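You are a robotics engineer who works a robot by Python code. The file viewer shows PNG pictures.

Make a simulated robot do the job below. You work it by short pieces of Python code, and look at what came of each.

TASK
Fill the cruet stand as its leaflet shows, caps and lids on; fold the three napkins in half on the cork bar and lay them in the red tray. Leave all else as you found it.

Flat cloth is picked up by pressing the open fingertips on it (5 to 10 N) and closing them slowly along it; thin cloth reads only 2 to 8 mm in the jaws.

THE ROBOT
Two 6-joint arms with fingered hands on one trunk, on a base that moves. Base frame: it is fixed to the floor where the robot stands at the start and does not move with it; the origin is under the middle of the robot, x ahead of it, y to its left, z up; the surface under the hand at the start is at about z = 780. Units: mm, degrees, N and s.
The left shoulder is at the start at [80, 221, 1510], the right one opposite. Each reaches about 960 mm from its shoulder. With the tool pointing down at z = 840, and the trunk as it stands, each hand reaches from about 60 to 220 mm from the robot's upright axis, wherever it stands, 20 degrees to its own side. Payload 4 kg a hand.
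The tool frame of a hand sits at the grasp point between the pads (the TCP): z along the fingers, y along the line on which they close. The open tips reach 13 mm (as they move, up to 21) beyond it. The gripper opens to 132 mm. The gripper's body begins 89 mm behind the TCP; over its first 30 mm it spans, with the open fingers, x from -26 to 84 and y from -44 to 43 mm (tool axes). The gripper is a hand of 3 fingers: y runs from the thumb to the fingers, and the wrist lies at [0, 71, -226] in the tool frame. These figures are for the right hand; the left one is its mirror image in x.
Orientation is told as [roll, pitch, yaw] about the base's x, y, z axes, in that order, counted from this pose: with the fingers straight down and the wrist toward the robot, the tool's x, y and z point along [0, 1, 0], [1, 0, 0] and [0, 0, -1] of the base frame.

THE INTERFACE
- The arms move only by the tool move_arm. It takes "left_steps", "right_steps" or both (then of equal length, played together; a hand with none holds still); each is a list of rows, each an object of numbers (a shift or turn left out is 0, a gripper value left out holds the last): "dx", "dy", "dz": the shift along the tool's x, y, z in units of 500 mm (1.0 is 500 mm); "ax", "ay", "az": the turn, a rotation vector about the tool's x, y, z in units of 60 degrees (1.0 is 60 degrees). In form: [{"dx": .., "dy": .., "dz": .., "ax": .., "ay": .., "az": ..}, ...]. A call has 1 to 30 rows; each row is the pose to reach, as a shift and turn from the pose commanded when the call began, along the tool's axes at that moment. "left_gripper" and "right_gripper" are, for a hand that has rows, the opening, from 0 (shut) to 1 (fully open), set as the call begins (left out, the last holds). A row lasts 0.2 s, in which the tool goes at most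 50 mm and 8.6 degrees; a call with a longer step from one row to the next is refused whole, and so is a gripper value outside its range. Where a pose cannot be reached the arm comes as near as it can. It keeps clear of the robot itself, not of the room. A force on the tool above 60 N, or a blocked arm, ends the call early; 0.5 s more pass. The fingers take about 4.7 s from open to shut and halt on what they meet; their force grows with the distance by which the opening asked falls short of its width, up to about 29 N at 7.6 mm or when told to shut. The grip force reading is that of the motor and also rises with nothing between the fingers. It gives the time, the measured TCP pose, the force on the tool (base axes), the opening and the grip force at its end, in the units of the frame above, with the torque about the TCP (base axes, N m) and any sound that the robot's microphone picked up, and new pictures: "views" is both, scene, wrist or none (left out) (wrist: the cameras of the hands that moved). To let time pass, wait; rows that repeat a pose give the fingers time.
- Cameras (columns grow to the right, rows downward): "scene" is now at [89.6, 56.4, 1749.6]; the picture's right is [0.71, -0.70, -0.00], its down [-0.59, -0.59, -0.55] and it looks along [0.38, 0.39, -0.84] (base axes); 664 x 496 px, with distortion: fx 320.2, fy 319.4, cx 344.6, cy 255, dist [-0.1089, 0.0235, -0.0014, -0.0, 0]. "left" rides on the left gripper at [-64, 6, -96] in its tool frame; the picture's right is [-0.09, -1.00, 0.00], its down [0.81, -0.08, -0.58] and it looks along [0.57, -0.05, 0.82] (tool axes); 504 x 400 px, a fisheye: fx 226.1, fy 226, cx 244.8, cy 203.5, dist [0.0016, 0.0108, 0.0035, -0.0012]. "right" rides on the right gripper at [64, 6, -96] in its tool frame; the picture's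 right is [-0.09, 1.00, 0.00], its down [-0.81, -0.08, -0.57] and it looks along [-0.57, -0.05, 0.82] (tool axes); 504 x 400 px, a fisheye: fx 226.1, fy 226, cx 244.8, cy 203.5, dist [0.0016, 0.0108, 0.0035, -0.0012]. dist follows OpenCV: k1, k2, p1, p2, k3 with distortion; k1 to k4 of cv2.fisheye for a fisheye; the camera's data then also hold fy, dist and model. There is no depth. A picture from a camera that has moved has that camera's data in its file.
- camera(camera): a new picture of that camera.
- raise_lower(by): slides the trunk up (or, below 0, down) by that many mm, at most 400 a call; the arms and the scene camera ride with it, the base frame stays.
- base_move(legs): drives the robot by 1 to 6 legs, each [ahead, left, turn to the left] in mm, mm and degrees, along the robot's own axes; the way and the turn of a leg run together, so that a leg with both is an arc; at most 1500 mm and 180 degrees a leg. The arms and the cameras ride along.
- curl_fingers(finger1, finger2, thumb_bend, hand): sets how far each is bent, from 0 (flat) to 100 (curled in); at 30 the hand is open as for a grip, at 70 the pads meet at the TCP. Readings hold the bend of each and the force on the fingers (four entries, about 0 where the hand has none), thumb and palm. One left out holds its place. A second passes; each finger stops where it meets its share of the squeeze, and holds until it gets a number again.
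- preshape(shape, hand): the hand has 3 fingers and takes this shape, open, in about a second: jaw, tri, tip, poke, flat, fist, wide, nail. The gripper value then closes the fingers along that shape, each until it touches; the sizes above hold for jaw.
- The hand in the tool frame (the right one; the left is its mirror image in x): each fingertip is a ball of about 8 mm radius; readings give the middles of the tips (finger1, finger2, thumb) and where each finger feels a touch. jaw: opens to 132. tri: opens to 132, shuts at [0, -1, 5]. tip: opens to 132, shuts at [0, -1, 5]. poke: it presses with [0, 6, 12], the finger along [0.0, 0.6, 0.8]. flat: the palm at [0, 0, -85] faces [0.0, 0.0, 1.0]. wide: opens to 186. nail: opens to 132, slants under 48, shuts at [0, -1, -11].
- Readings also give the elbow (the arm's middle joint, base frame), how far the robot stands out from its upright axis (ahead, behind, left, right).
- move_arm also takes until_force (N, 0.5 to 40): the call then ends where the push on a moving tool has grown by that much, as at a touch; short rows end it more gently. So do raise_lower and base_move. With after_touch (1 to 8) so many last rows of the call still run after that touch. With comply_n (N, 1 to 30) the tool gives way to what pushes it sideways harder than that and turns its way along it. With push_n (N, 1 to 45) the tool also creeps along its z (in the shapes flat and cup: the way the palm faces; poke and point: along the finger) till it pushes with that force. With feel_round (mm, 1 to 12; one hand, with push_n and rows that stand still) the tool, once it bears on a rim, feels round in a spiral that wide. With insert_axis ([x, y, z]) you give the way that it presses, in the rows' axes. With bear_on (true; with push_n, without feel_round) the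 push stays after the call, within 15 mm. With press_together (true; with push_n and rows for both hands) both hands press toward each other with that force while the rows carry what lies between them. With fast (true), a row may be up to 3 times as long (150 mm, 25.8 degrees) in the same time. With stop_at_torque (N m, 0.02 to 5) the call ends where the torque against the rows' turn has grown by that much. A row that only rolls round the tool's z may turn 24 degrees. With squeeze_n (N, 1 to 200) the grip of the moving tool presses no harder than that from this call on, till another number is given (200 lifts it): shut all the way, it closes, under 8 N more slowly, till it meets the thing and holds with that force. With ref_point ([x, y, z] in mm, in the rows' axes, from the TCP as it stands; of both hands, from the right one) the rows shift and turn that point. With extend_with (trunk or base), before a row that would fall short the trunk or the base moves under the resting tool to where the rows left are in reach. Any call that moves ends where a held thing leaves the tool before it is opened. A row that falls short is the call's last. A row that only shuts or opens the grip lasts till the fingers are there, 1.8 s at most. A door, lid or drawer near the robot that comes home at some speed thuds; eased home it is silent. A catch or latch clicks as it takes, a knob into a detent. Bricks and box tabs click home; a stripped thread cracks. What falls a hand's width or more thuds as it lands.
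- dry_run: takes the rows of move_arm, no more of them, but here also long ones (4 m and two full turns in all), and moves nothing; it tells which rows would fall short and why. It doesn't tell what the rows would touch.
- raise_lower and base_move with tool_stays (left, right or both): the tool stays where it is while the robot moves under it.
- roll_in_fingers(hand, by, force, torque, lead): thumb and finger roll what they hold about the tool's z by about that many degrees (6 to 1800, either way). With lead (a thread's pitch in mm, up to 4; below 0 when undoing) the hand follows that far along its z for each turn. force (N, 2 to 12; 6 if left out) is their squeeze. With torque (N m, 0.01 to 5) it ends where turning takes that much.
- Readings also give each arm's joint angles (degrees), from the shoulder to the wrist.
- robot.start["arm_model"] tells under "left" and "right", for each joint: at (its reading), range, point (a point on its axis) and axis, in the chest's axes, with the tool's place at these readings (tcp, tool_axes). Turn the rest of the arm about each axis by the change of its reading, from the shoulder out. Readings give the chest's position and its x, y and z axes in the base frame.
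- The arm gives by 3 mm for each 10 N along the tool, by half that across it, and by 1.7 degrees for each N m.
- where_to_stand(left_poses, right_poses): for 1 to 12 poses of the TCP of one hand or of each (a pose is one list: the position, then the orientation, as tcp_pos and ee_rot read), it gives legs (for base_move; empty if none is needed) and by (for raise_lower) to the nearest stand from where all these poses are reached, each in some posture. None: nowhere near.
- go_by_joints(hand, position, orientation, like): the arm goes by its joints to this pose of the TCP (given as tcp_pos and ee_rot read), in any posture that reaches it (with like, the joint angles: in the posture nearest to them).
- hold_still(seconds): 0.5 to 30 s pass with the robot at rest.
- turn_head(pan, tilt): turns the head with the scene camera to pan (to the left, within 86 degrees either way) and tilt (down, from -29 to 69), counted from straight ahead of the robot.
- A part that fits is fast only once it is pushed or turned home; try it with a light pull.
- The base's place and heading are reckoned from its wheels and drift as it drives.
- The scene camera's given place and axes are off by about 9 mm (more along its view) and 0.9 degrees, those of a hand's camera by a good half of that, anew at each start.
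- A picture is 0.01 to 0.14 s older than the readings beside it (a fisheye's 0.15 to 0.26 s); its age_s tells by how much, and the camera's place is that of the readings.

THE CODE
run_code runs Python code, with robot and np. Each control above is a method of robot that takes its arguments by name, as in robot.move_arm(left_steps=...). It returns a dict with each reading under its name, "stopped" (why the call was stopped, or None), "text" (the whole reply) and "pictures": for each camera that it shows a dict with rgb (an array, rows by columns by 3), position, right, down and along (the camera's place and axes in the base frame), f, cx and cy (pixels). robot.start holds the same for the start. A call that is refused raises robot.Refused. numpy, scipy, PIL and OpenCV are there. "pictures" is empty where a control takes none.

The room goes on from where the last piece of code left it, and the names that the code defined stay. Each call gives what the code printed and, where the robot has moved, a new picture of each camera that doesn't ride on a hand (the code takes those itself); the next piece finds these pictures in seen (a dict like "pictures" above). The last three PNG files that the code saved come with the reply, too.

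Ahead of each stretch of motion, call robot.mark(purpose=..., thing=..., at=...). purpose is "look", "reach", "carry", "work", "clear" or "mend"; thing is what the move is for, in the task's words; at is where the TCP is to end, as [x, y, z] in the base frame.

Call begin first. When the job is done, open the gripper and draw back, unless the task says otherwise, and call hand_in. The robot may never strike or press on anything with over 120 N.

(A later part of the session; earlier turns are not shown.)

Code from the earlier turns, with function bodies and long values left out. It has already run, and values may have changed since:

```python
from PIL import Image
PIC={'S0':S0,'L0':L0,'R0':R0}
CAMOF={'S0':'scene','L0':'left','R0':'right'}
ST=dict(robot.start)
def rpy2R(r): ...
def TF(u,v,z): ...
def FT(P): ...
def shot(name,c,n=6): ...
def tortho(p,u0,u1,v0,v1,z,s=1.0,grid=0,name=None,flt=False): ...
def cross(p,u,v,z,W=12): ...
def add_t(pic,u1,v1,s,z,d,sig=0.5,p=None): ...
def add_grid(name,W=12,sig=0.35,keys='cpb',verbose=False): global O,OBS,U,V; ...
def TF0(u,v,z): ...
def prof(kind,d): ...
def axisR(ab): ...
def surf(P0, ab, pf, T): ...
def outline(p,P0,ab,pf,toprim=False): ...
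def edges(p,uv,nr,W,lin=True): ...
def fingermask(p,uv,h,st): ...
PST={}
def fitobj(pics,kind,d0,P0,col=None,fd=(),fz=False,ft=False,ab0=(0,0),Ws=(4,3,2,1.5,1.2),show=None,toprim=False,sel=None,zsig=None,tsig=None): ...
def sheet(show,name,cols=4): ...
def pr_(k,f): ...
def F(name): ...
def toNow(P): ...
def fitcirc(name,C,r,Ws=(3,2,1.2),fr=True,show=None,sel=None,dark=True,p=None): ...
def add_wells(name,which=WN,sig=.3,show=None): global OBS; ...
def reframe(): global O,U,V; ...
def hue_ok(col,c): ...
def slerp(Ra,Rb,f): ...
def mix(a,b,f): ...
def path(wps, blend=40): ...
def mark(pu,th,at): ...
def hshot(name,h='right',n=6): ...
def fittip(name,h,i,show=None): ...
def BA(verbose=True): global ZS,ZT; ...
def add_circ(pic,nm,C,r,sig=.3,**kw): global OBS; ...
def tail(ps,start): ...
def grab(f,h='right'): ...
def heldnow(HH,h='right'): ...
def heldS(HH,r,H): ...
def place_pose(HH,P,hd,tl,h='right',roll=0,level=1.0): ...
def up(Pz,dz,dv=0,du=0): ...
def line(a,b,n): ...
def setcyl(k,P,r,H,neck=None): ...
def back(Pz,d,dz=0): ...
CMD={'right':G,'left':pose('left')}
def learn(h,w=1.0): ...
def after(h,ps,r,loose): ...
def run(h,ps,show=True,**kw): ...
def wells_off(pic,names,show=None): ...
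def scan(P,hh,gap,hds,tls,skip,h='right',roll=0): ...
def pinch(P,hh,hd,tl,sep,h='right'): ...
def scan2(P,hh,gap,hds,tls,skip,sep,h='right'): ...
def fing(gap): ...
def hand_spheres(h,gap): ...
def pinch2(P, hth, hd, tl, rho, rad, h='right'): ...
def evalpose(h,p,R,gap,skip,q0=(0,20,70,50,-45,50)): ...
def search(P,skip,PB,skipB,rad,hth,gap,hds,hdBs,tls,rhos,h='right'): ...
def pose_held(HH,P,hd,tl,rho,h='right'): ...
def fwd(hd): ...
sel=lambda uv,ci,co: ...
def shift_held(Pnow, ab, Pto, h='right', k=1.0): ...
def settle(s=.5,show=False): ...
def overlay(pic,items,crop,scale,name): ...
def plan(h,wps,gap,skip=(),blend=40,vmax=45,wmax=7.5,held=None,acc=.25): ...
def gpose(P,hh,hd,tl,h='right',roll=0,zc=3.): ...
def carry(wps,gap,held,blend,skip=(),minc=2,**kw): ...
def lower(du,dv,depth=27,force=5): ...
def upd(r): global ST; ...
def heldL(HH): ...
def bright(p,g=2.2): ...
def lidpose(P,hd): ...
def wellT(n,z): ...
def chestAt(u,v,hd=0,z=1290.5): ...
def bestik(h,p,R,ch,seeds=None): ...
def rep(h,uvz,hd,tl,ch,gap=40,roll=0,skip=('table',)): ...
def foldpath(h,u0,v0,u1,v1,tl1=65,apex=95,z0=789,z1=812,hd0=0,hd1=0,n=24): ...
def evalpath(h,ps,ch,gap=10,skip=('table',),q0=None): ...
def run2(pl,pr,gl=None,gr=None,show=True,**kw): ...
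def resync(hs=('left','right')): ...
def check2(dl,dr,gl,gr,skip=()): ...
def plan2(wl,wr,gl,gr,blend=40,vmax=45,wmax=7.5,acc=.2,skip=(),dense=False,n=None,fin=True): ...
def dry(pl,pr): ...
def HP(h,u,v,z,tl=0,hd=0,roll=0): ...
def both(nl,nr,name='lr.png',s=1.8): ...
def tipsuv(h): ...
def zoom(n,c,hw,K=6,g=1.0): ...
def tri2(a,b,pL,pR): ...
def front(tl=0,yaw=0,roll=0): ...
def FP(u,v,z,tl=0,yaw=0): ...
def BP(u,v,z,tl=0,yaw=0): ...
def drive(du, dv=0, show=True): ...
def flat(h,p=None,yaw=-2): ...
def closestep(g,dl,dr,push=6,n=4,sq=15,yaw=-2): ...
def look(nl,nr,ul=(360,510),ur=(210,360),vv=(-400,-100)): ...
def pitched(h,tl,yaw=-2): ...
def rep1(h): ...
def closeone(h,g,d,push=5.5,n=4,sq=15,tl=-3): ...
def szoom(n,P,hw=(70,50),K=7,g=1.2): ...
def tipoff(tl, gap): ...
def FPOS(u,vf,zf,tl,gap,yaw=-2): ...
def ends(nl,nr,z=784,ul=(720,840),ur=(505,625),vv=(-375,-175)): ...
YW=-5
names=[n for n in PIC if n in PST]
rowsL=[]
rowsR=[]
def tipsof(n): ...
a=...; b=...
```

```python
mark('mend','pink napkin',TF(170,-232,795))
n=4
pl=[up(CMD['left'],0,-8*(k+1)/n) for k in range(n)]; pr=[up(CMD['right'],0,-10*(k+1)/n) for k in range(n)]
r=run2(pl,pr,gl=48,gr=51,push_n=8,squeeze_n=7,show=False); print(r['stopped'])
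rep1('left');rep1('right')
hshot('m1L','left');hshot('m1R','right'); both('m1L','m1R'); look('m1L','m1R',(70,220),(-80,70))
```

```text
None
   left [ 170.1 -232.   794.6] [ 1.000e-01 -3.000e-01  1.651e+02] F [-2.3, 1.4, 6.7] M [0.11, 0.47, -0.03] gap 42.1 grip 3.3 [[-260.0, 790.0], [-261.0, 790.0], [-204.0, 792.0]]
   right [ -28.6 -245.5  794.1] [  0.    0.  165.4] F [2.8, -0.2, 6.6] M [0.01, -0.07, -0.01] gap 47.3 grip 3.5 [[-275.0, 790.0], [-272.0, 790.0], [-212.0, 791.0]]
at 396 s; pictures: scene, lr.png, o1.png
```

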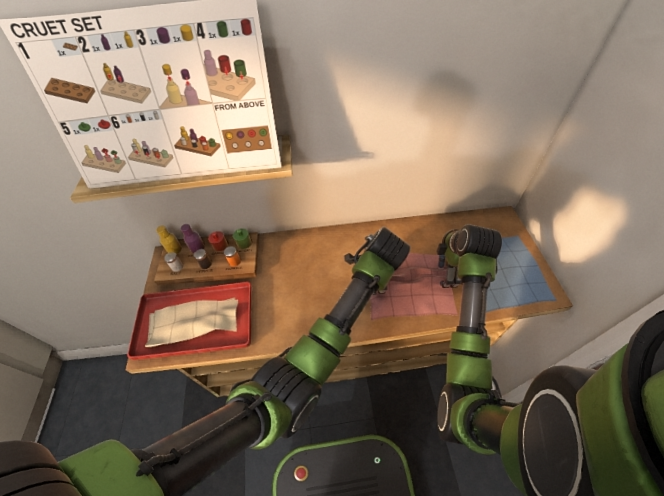

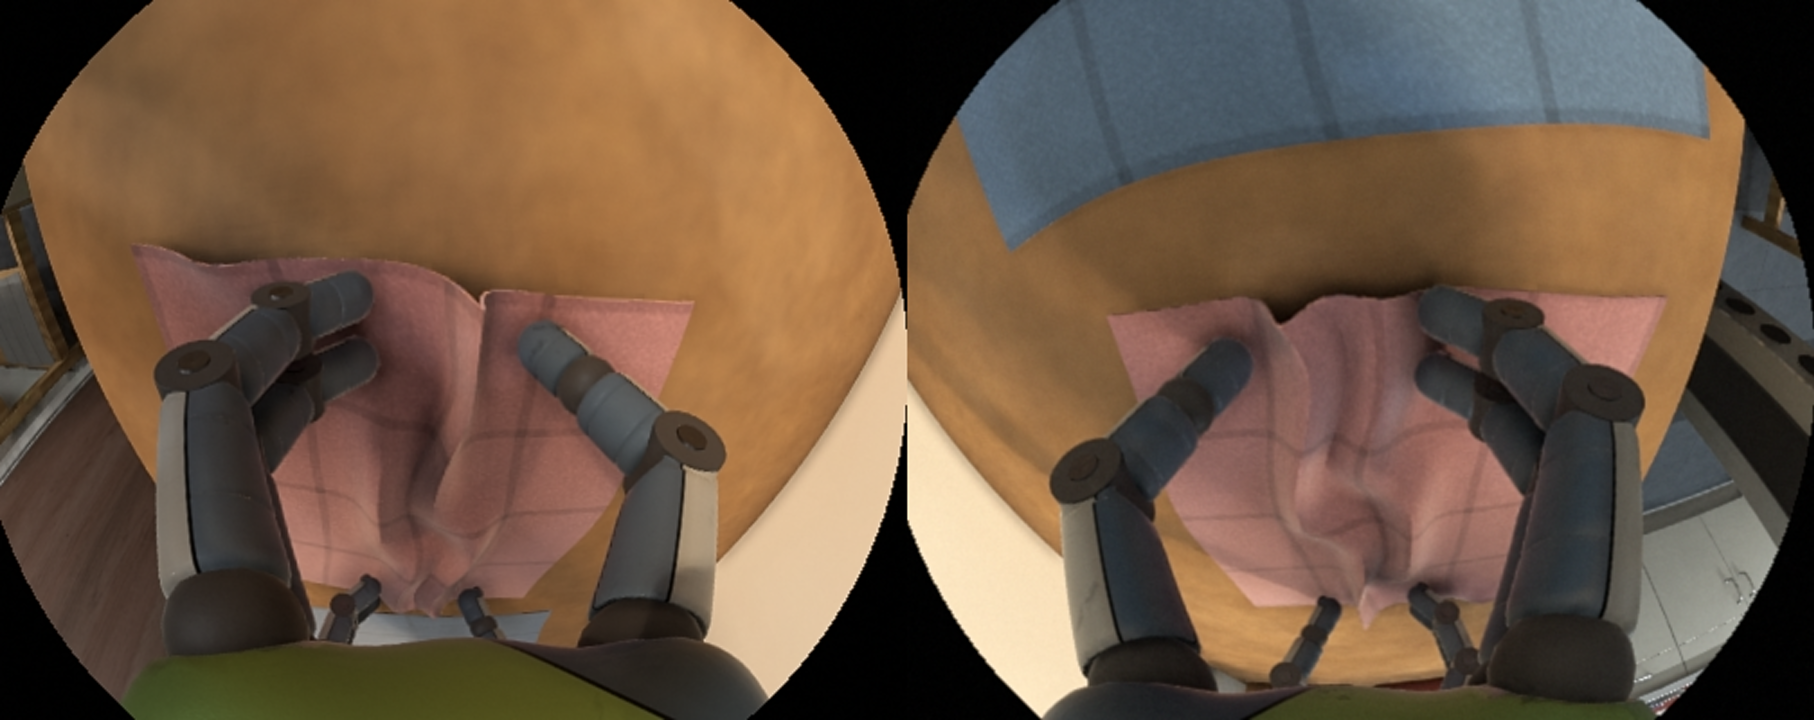

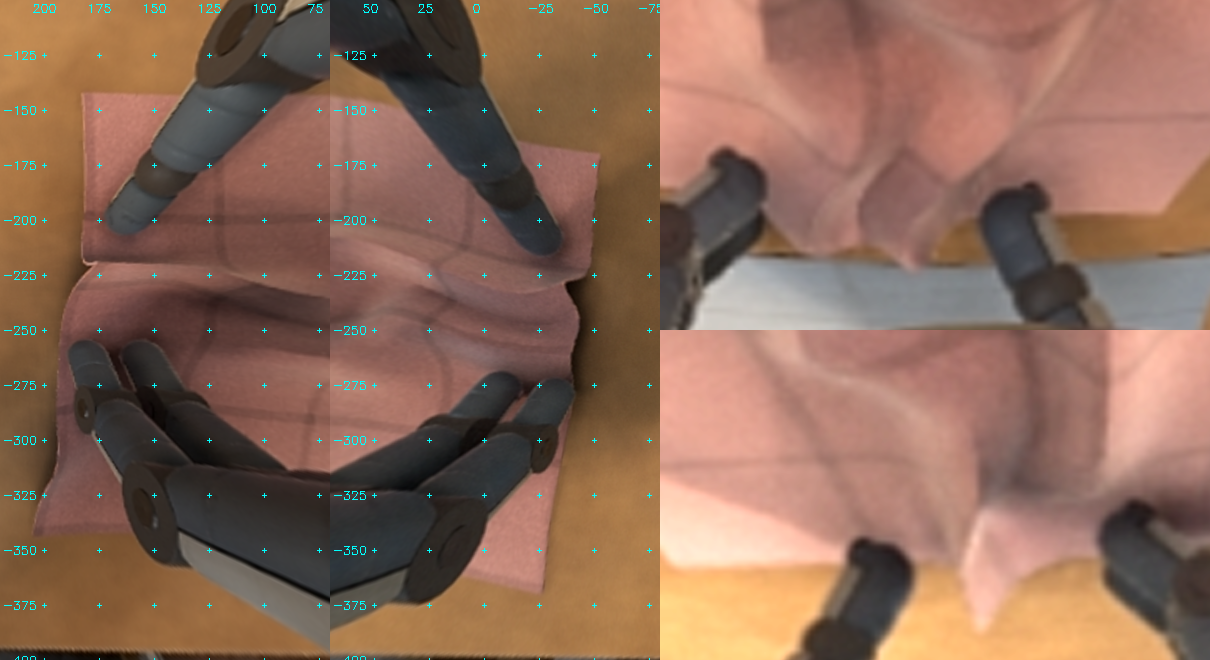

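```python
a=zoom('m1R',(240,200),(70,55),7,1.5); b=zoom('m1L',(232,325),(35,27.5),14,1.4)
Image.fromarray(np.hstack([a,b[:a.shape[0]]])).save('z1.png')
a=zoom('m1L',(245,190),(70,55),7,1.5); b=zoom('m1R',(262,325),(35,27.5),14,1.4)
Image.fromarray(np.hstack([a,b[:a.shape[0]]])).save('z2.png')
def zp(x,y,c,hw,K,x0=0): return (c[0]-hw[0]+(x-x0)/K,c[1]-hw[1]+y/K)
```

```text
at 396 s; pictures: z1.png, z2.png
```

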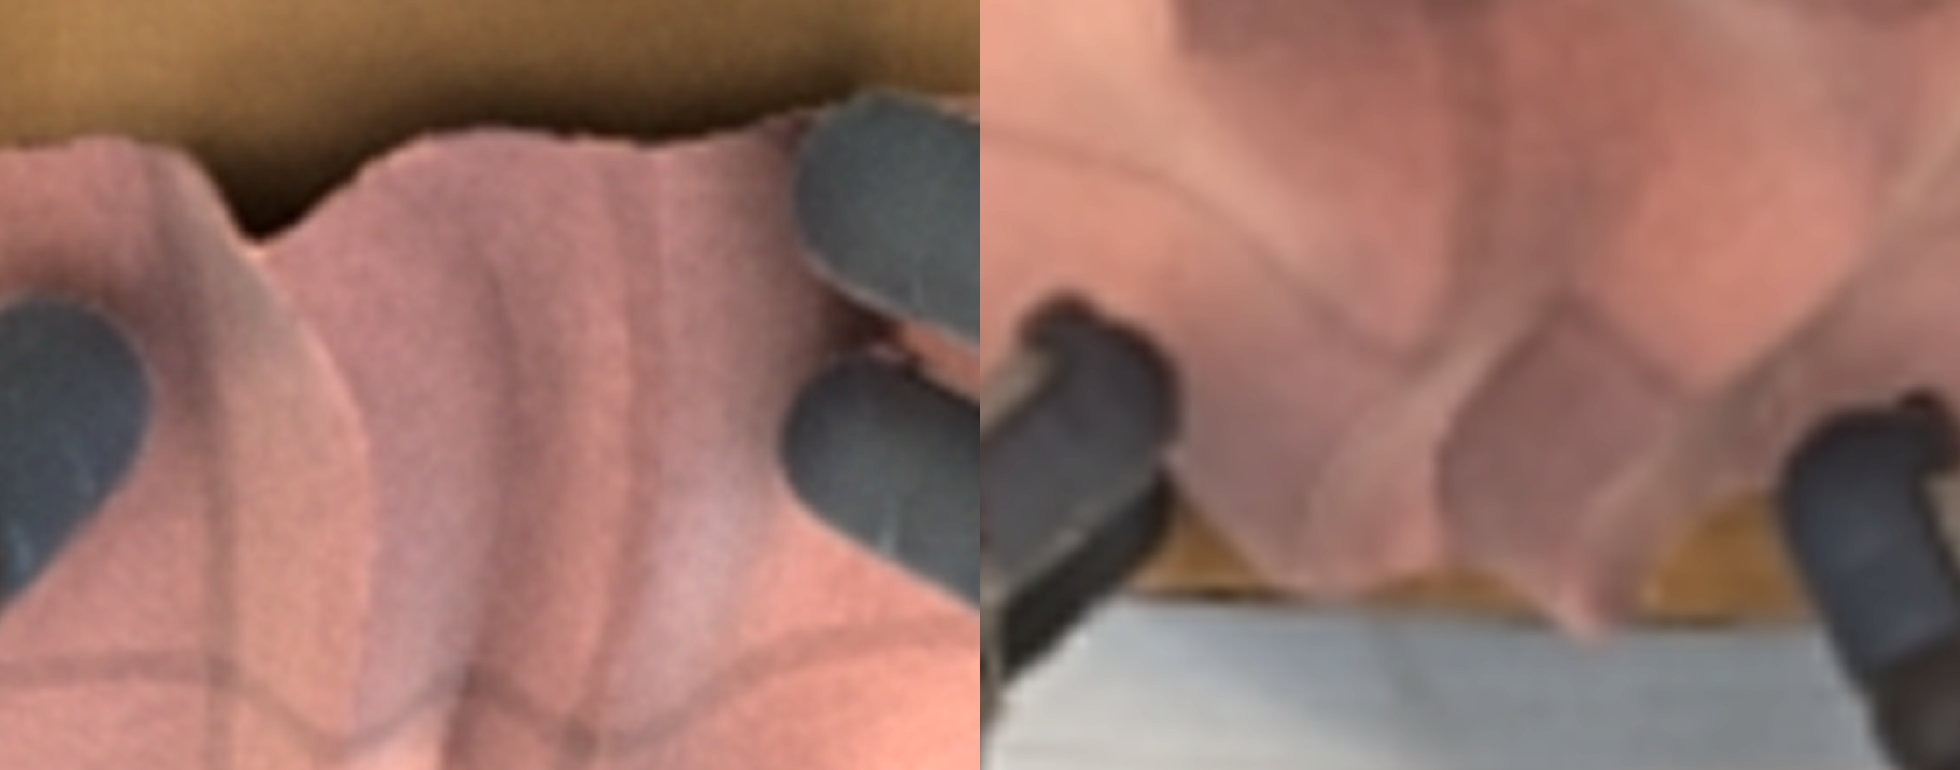

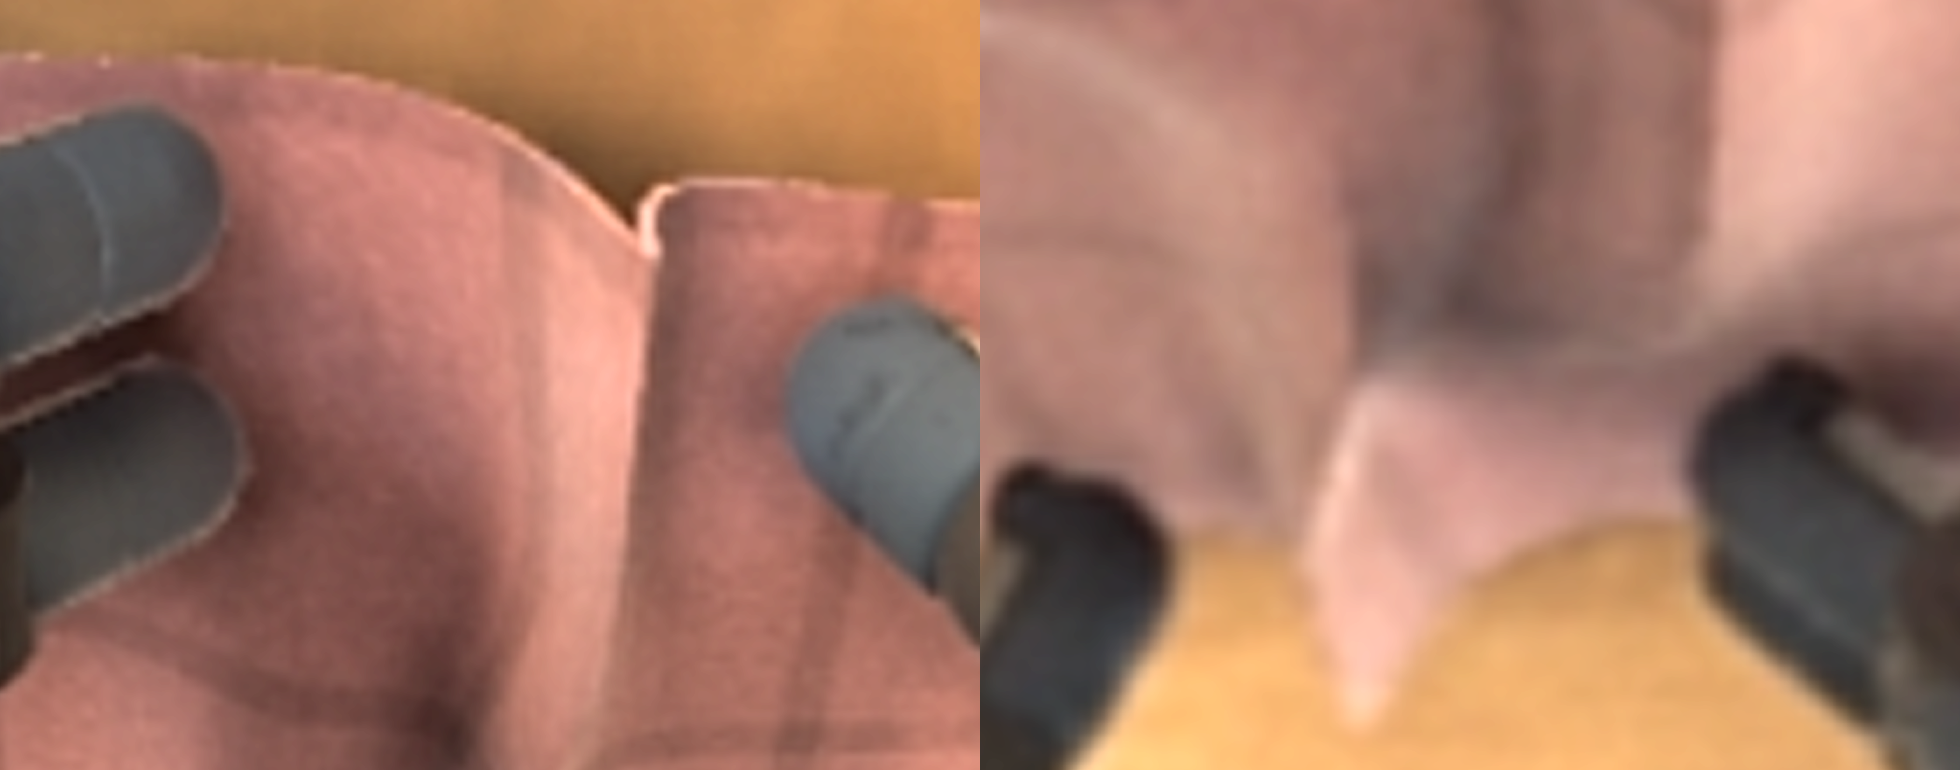

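```python
mark('mend','pink napkin',TF(170,-228,797))
resync()
L0=BP(169,-232,795,0,YW); R0=BP(-28,-245.5,794.5,0,YW)
pl=[up(L0,z) for z in(6,16,24)]; pr=[up(R0,z) for z in(6,15,22)]
r=run2(pl,pr,show=False); print(r['stopped']); rep1('left');rep1('right')
pl=[BP(168,v,z,0,YW) for v,z in((-237,820),(-243,820),(-247,819),(-247,816),(-243,811),(-237,805),(-231,800),(-228,797),(-228,797))]
pr=[BP(-27,v,z,0,YW) for v,z in((-250,817),(-256,817),(-260,816),(-261,813),(-260,809),(-258,804),(-256.5,799),(-256,796.5),(-256,796.5))]
r=run2(pl,pr,gl=24,gr=24,squeeze_n=15,show=False); print(r['stopped']); rep1('left');rep1('right')
hshot('m2L','left');hshot('m2R','right'); both('m2L','m2R'); look('m2L','m2R',(70,220),(-80,70))
```

```text
stopped in row 3 (left hand): the held thing left the tool; the commanded pose is now the measured one
   left [ 169.6 -231.1  814.4] [ -0.3   0.3 165.5] F [0.8, -0.4, -1.3] M [0.09, 0.06, 0.0] gap 48.3 grip 0.0 [[-261.0, 809.0], [-264.0, 809.0], [-198.0, 810.0]]
   right [ -27.6 -247.2  812.1] [  0.   -0.5 165.4] F [-0.2, -0.2, 1.2] M [0.03, -0.03, -0.01] gap 50.3 grip 0.1 [[-279.0, 808.0], [-279.0, 808.0], [-214.0, 808.0]]
None
   left [ 168.4 -227.1  796.7] [ -0.3   0.2 165.5] F [0.9, -0.2, -0.4] M [0.04, 0.08, 0.0] gap 23.8 grip 0.1 [[-246.0, 791.0], [-248.0, 791.0], [-206.0, 793.0]]
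   right [ -26.7 -257.1  796.4] [  0.   -0.6 165.4] F [-0.9, -0.2, 0.9] M [0.03, -0.13, 0.01] gap 25.2 grip 0.1 [[-277.0, 792.0], [-276.0, 792.0], [-236.0, 792.0]]
at 399 s; pictures: scene, lr.png, o1.png
```

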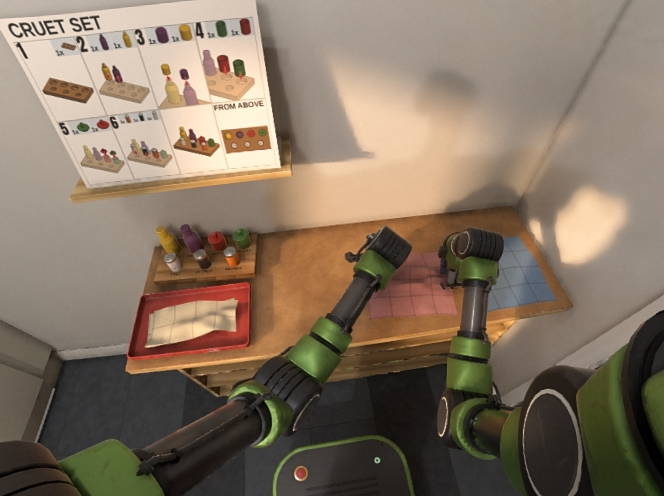

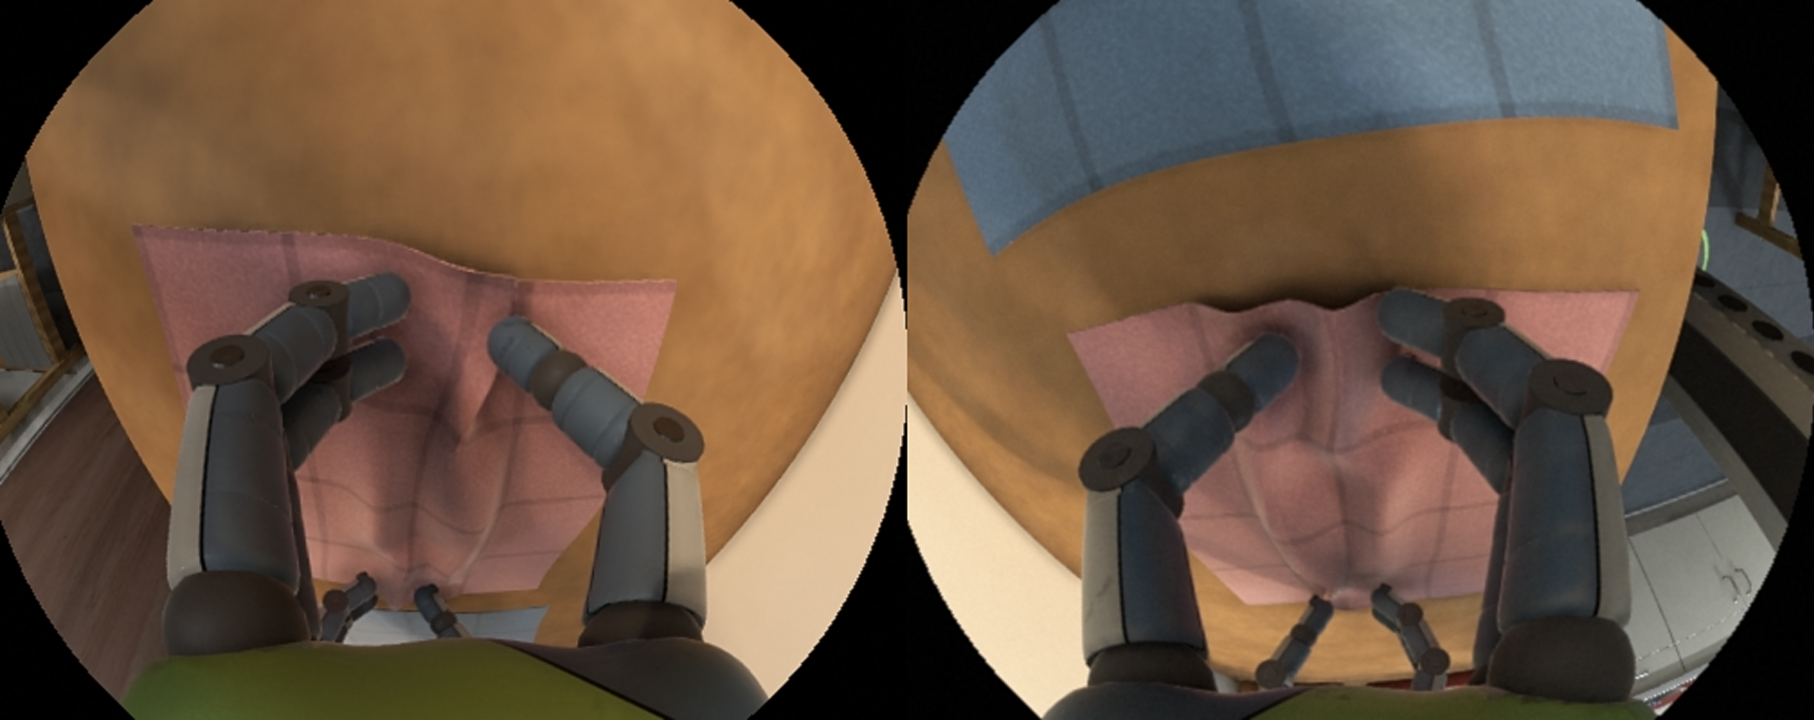

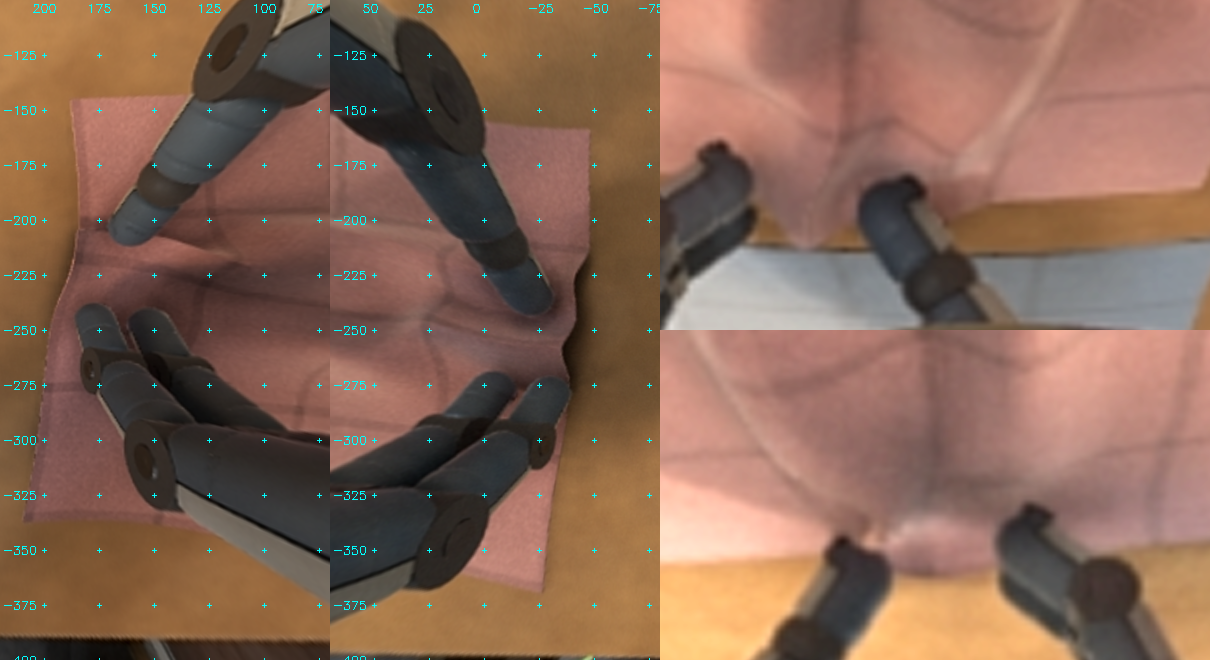

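```python
mark('reach','pink napkin',TF(168,-216,794))
r=run2([CMD['left']]*3,[CMD['right']]*3,push_n=7,squeeze_n=7,show=False); print(r['stopped']); rep1('left');rep1('right')
n=6
pl=[up(CMD['left'],0,10*min(1,(k+1)/5)) for k in range(n)]; pr=[up(CMD['right'],0,4*min(1,(k+1)/5)) for k in range(n)]
r=run2(pl,pr,gl=0,gr=0,push_n=7,squeeze_n=7,show=False); print(r['stopped']); rep1('left');rep1('right')
hshot('m3L','left');hshot('m3R','right'); both('m3L','m3R'); look('m3L','m3R',(70,220),(-80,70))
```

```text
None
   left [ 168.6 -227.   795.1] [-1.000e-01  2.000e-01  1.655e+02] F [-1.6, 0.0, 7.6] M [0.14, 0.17, 0.01] gap 24.8 grip 0.1 [[-246.0, 789.0], [-247.0, 790.0], [-206.0, 791.0]]
   right [ -26.6 -257.1  795.1] [  0.   -0.2 165.4] F [0.1, 0.9, 8.7] M [-0.03, -0.18, 0.02] gap 24.1 grip 0.0 [[-280.0, 790.0], [-276.0, 790.0], [-237.0, 791.0]]
None
   left [ 167.8 -217.   795. ] [ -0.2   0.3 165.6] F [-1.2, -0.6, 4.4] M [0.15, 0.1, 0.08] gap 8.5 grip 7.2 [[-239.0, 790.0], [-234.0, 791.0], [-217.0, 793.0]]
   right [ -26.1 -254.5  793.6] [-1.000e-01 -7.000e-01  1.655e+02] F [-1.9, 0.2, 4.0] M [0.02, 0.05, 0.06] gap 9.9 grip 7.0 [[-261.0, 789.0], [-259.0, 790.0], [-240.0, 792.0]]
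at 402 s; pictures: scene, lr.png, o1.png
```

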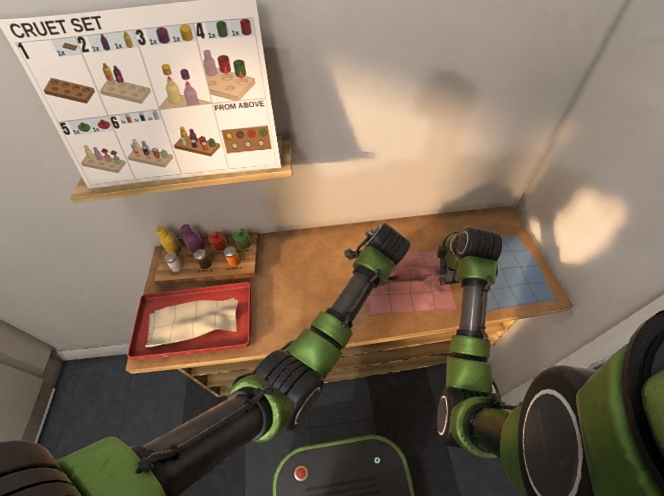

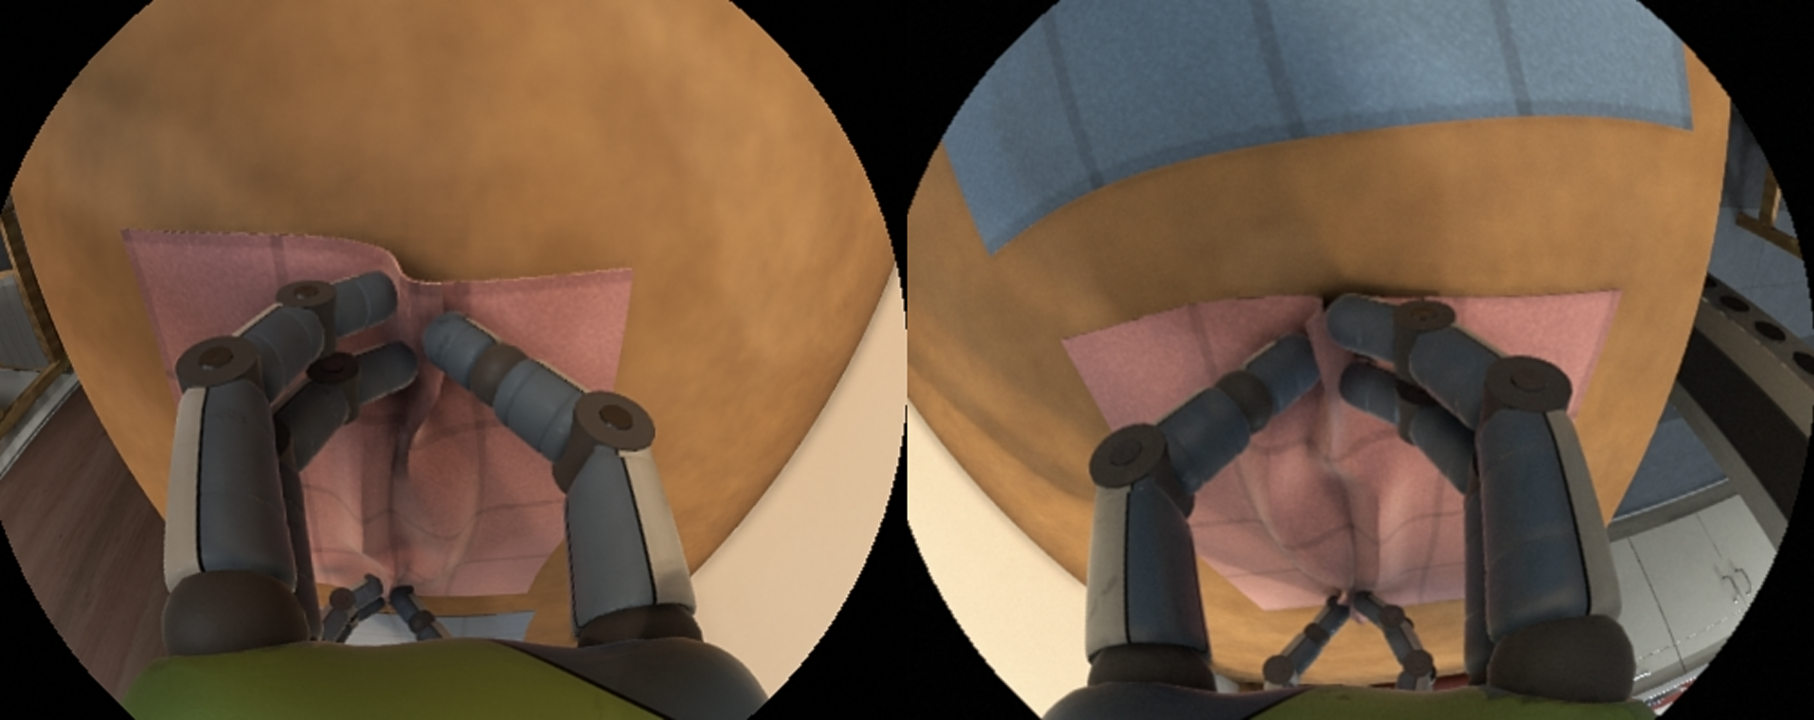

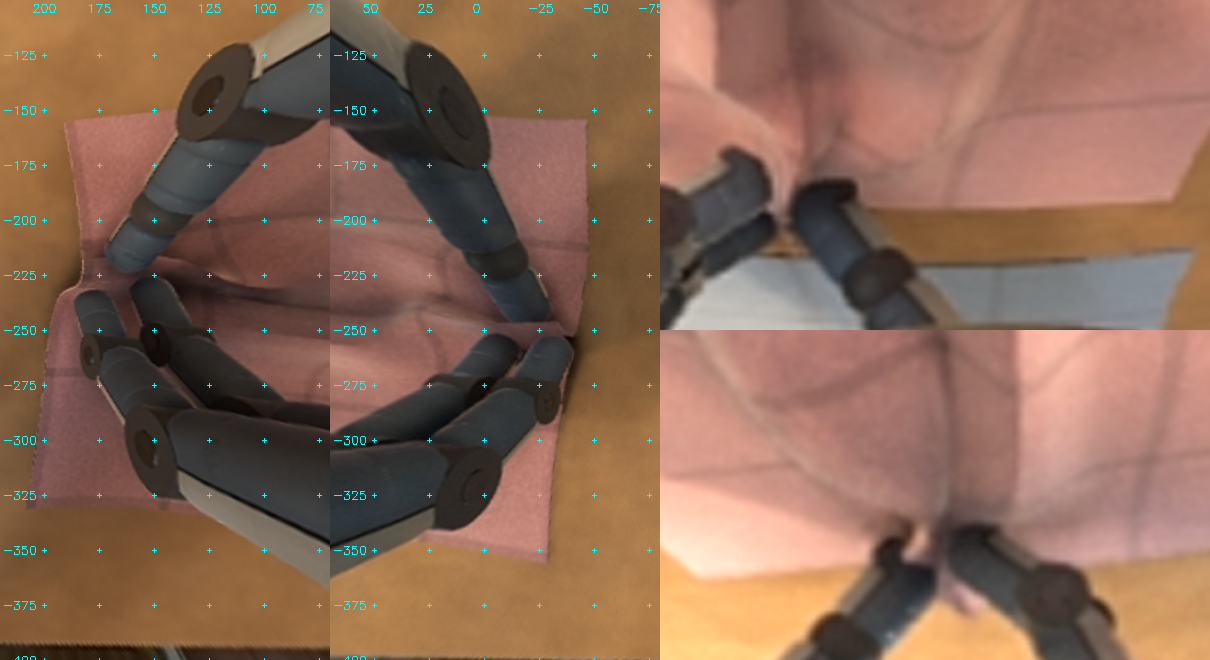

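```python
a=zoom('m3R',(235,195),(49,38.5),10,1.6); b=zoom('m3L',(222,325),(35,27.5),14,1.4)
Image.fromarray(np.hstack([a,b[:a.shape[0]]])).save('z1.png')
a=zoom('m3L',(235,185),(49,38.5),10,1.6); b=zoom('m3R',(250,330),(35,27.5),14,1.4)
Image.fromarray(np.hstack([a,b[:a.shape[0]]])).save('z2.png')
print(ST['left_finger forces'],ST['right_finger forces'],ST['left_bend'],ST['right_bend']); print(r['text'])
```

```text
[0.0, 0.0, 0.0, 0.0, 0.0, 0.0] [0.0, 0.1, 0.0, 0.0, 0.1, 0.0] [61.0, 66.0, 70.0] [72.0, 71.0, 65.0]
clock: 401.8
left_tcp_pos: [506.6, 82.4, 795.0]
left_ee_rot: [-0.2, 0.3, 165.6]
left_wrist_force: [-1.2, -0.6, 4.4]
left_moment: [0.15, 0.1, 0.08]
left_finger_gap: 8.5
left_grasp_force: 7.2
left_shape: jaw
left_bend: [61.0, 66.0, 70.0]
left_finger forces: [0.0, 0.0, 0.0, 0.0, 0.0, 0.0]
left_fingertips: [[-12.0, 23.2, 4.8], [12.2, 16.3, 4.1], [0.1, -0.4, 2.1]]
left_joint angles: [-42.4, 32.7, 0.0, 67.9, -25.4, -68.9, -139.6]
left_elbow: [227.0, 373.0, 996.0]
right_tcp_pos: [436.4, -102.2, 793.6]
right_ee_rot: [-0.1, -0.7, 165.5]
right_wrist_force: [-1.9, 0.2, 4.0]
right_moment: [0.02, 0.05, 0.06]
right_finger_gap: 9.9
right_grasp_force: 7.0
right_shape: tip
right_bend: [72.0, 71.0, 65.0]
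right_finger forces: [0.0, 0.1, 0.0, 0.0, 0.1, 0.0]
right_fingertips: [[12.1, 5.1, 4.5], [-11.5, 5.4, 4.0], [0.5, -14.1, 1.9]]
right_joint angles: [19.8, 7.7, 0.0, 105.0, 10.0, -74.5, 165.4]
right_elbow: [83.0, 80.0, 924.0]
left joints allow a turn about the tool's z of: [20.0, -80.0]
right joints allow a turn about the tool's z of: [0.0, -80.0]
trunk travel left (down, up): [-543.0, 297.0]
robot x, y, heading: [-34.2, 359.2, -10.0]
stands out: [630.0, 290.0, 320.0, 460.0]
chest position: [-32.4, 353.4, 1290.5]
chest axes: [[0.9848, -0.1734, -0.0011], [0.1734, 0.9848, 0.0011], [0.0009, -0.0013, 1.0]]
head pan, tilt: [-8.1, 52.0]
at 402 s; pictures: z1.png, z2.png
```

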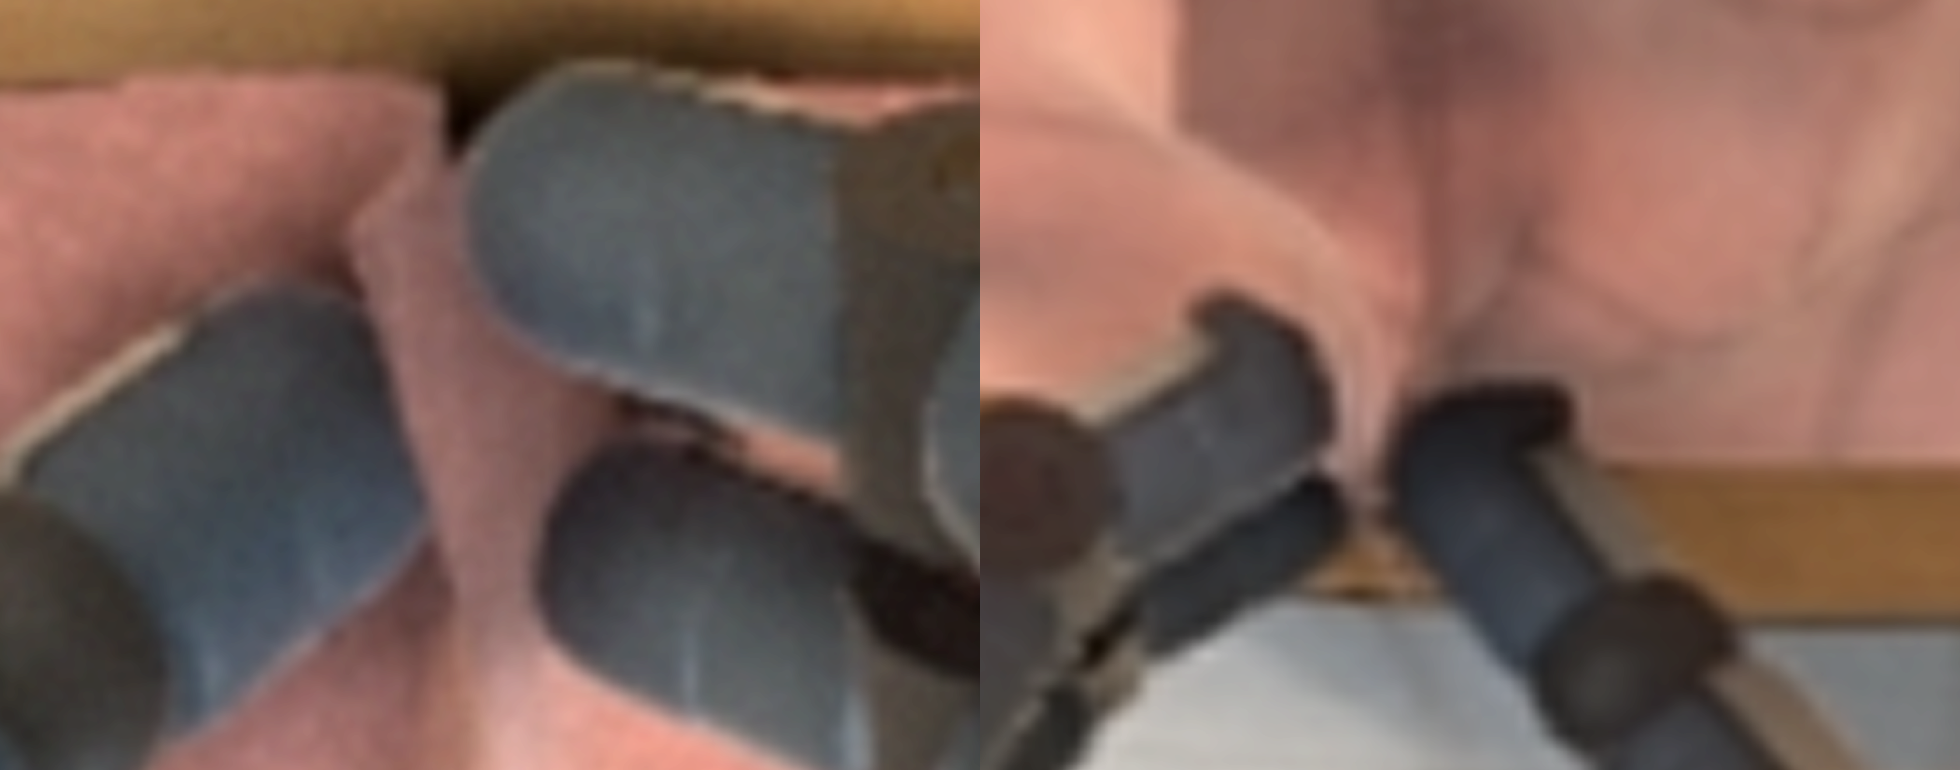

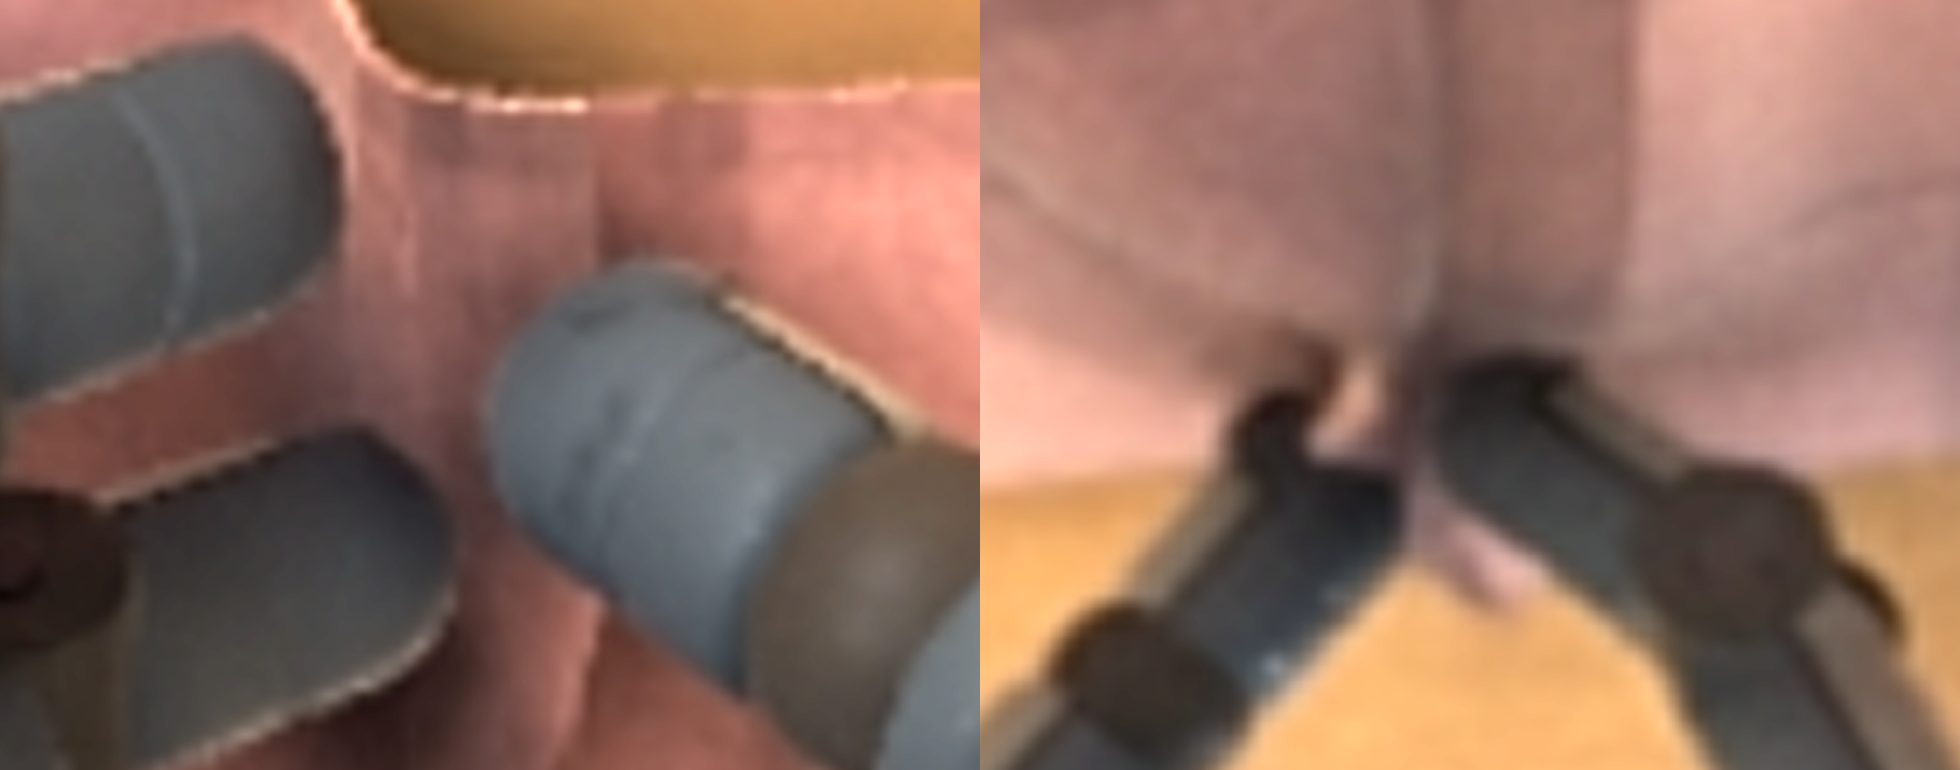

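```python
print(tri2((236,157),(252.1,345.7),F('m3L'),F('m3R')))
n=4
pl=[up(CMD['left'],0,3*min(1,(k+1)/3)) for k in range(n)]; pr=[CMD['right']]*n
r=run2(pl,pr,gl=0,gr=0,push_n=5,squeeze_n=11,show=False); print(r['stopped']); rep1('left');rep1('right')
hshot('m4L','left');hshot('m4R','right'); 
a=zoom('m4R',(235,195),(49,38.5),10,1.6); b=zoom('m4L',(222,325),(35,27.5),14,1.4)
Image.fromarray(np.hstack([a,b[:a.shape[0]]])).save('z1.png')
a=zoom('m4L',(235,185),(49,38.5),10,1.6); b=zoom('m4R',(250,330),(35,27.5),14,1.4)
Image.fromarray(np.hstack([a,b[:a.shape[0]]])).save('z2.png')
print(ST['left_finger forces'],ST['right_finger forces'])
```

```text
(array([ 189. , -225.7,  794.7]), 3.5)
None
   left [ 168.  -215.   795.2] [-2.000e-01  1.000e-01  1.656e+02] F [-2.5, -0.5, 5.2] M [0.19, 0.2, 0.07] gap 6.3 grip 10.6 [[-235.0, 791.0], [-231.0, 790.0], [-217.0, 793.0]]
   right [ -26.4 -254.9  793.6] [-1.000e-01 -6.000e-01  1.654e+02] F [-1.9, 1.8, 4.6] M [-0.04, 0.1, 0.02] gap 6.4 grip 11.2 [[-260.0, 789.0], [-258.0, 789.0], [-243.0, 792.0]]
[0.0, 0.0, 0.0, 0.0, 0.0, 0.0] [0.0, 0.0, 0.0, 0.1, 0.0, 0.0]
at 403 s; pictures: scene, z1.png, z2.png
```

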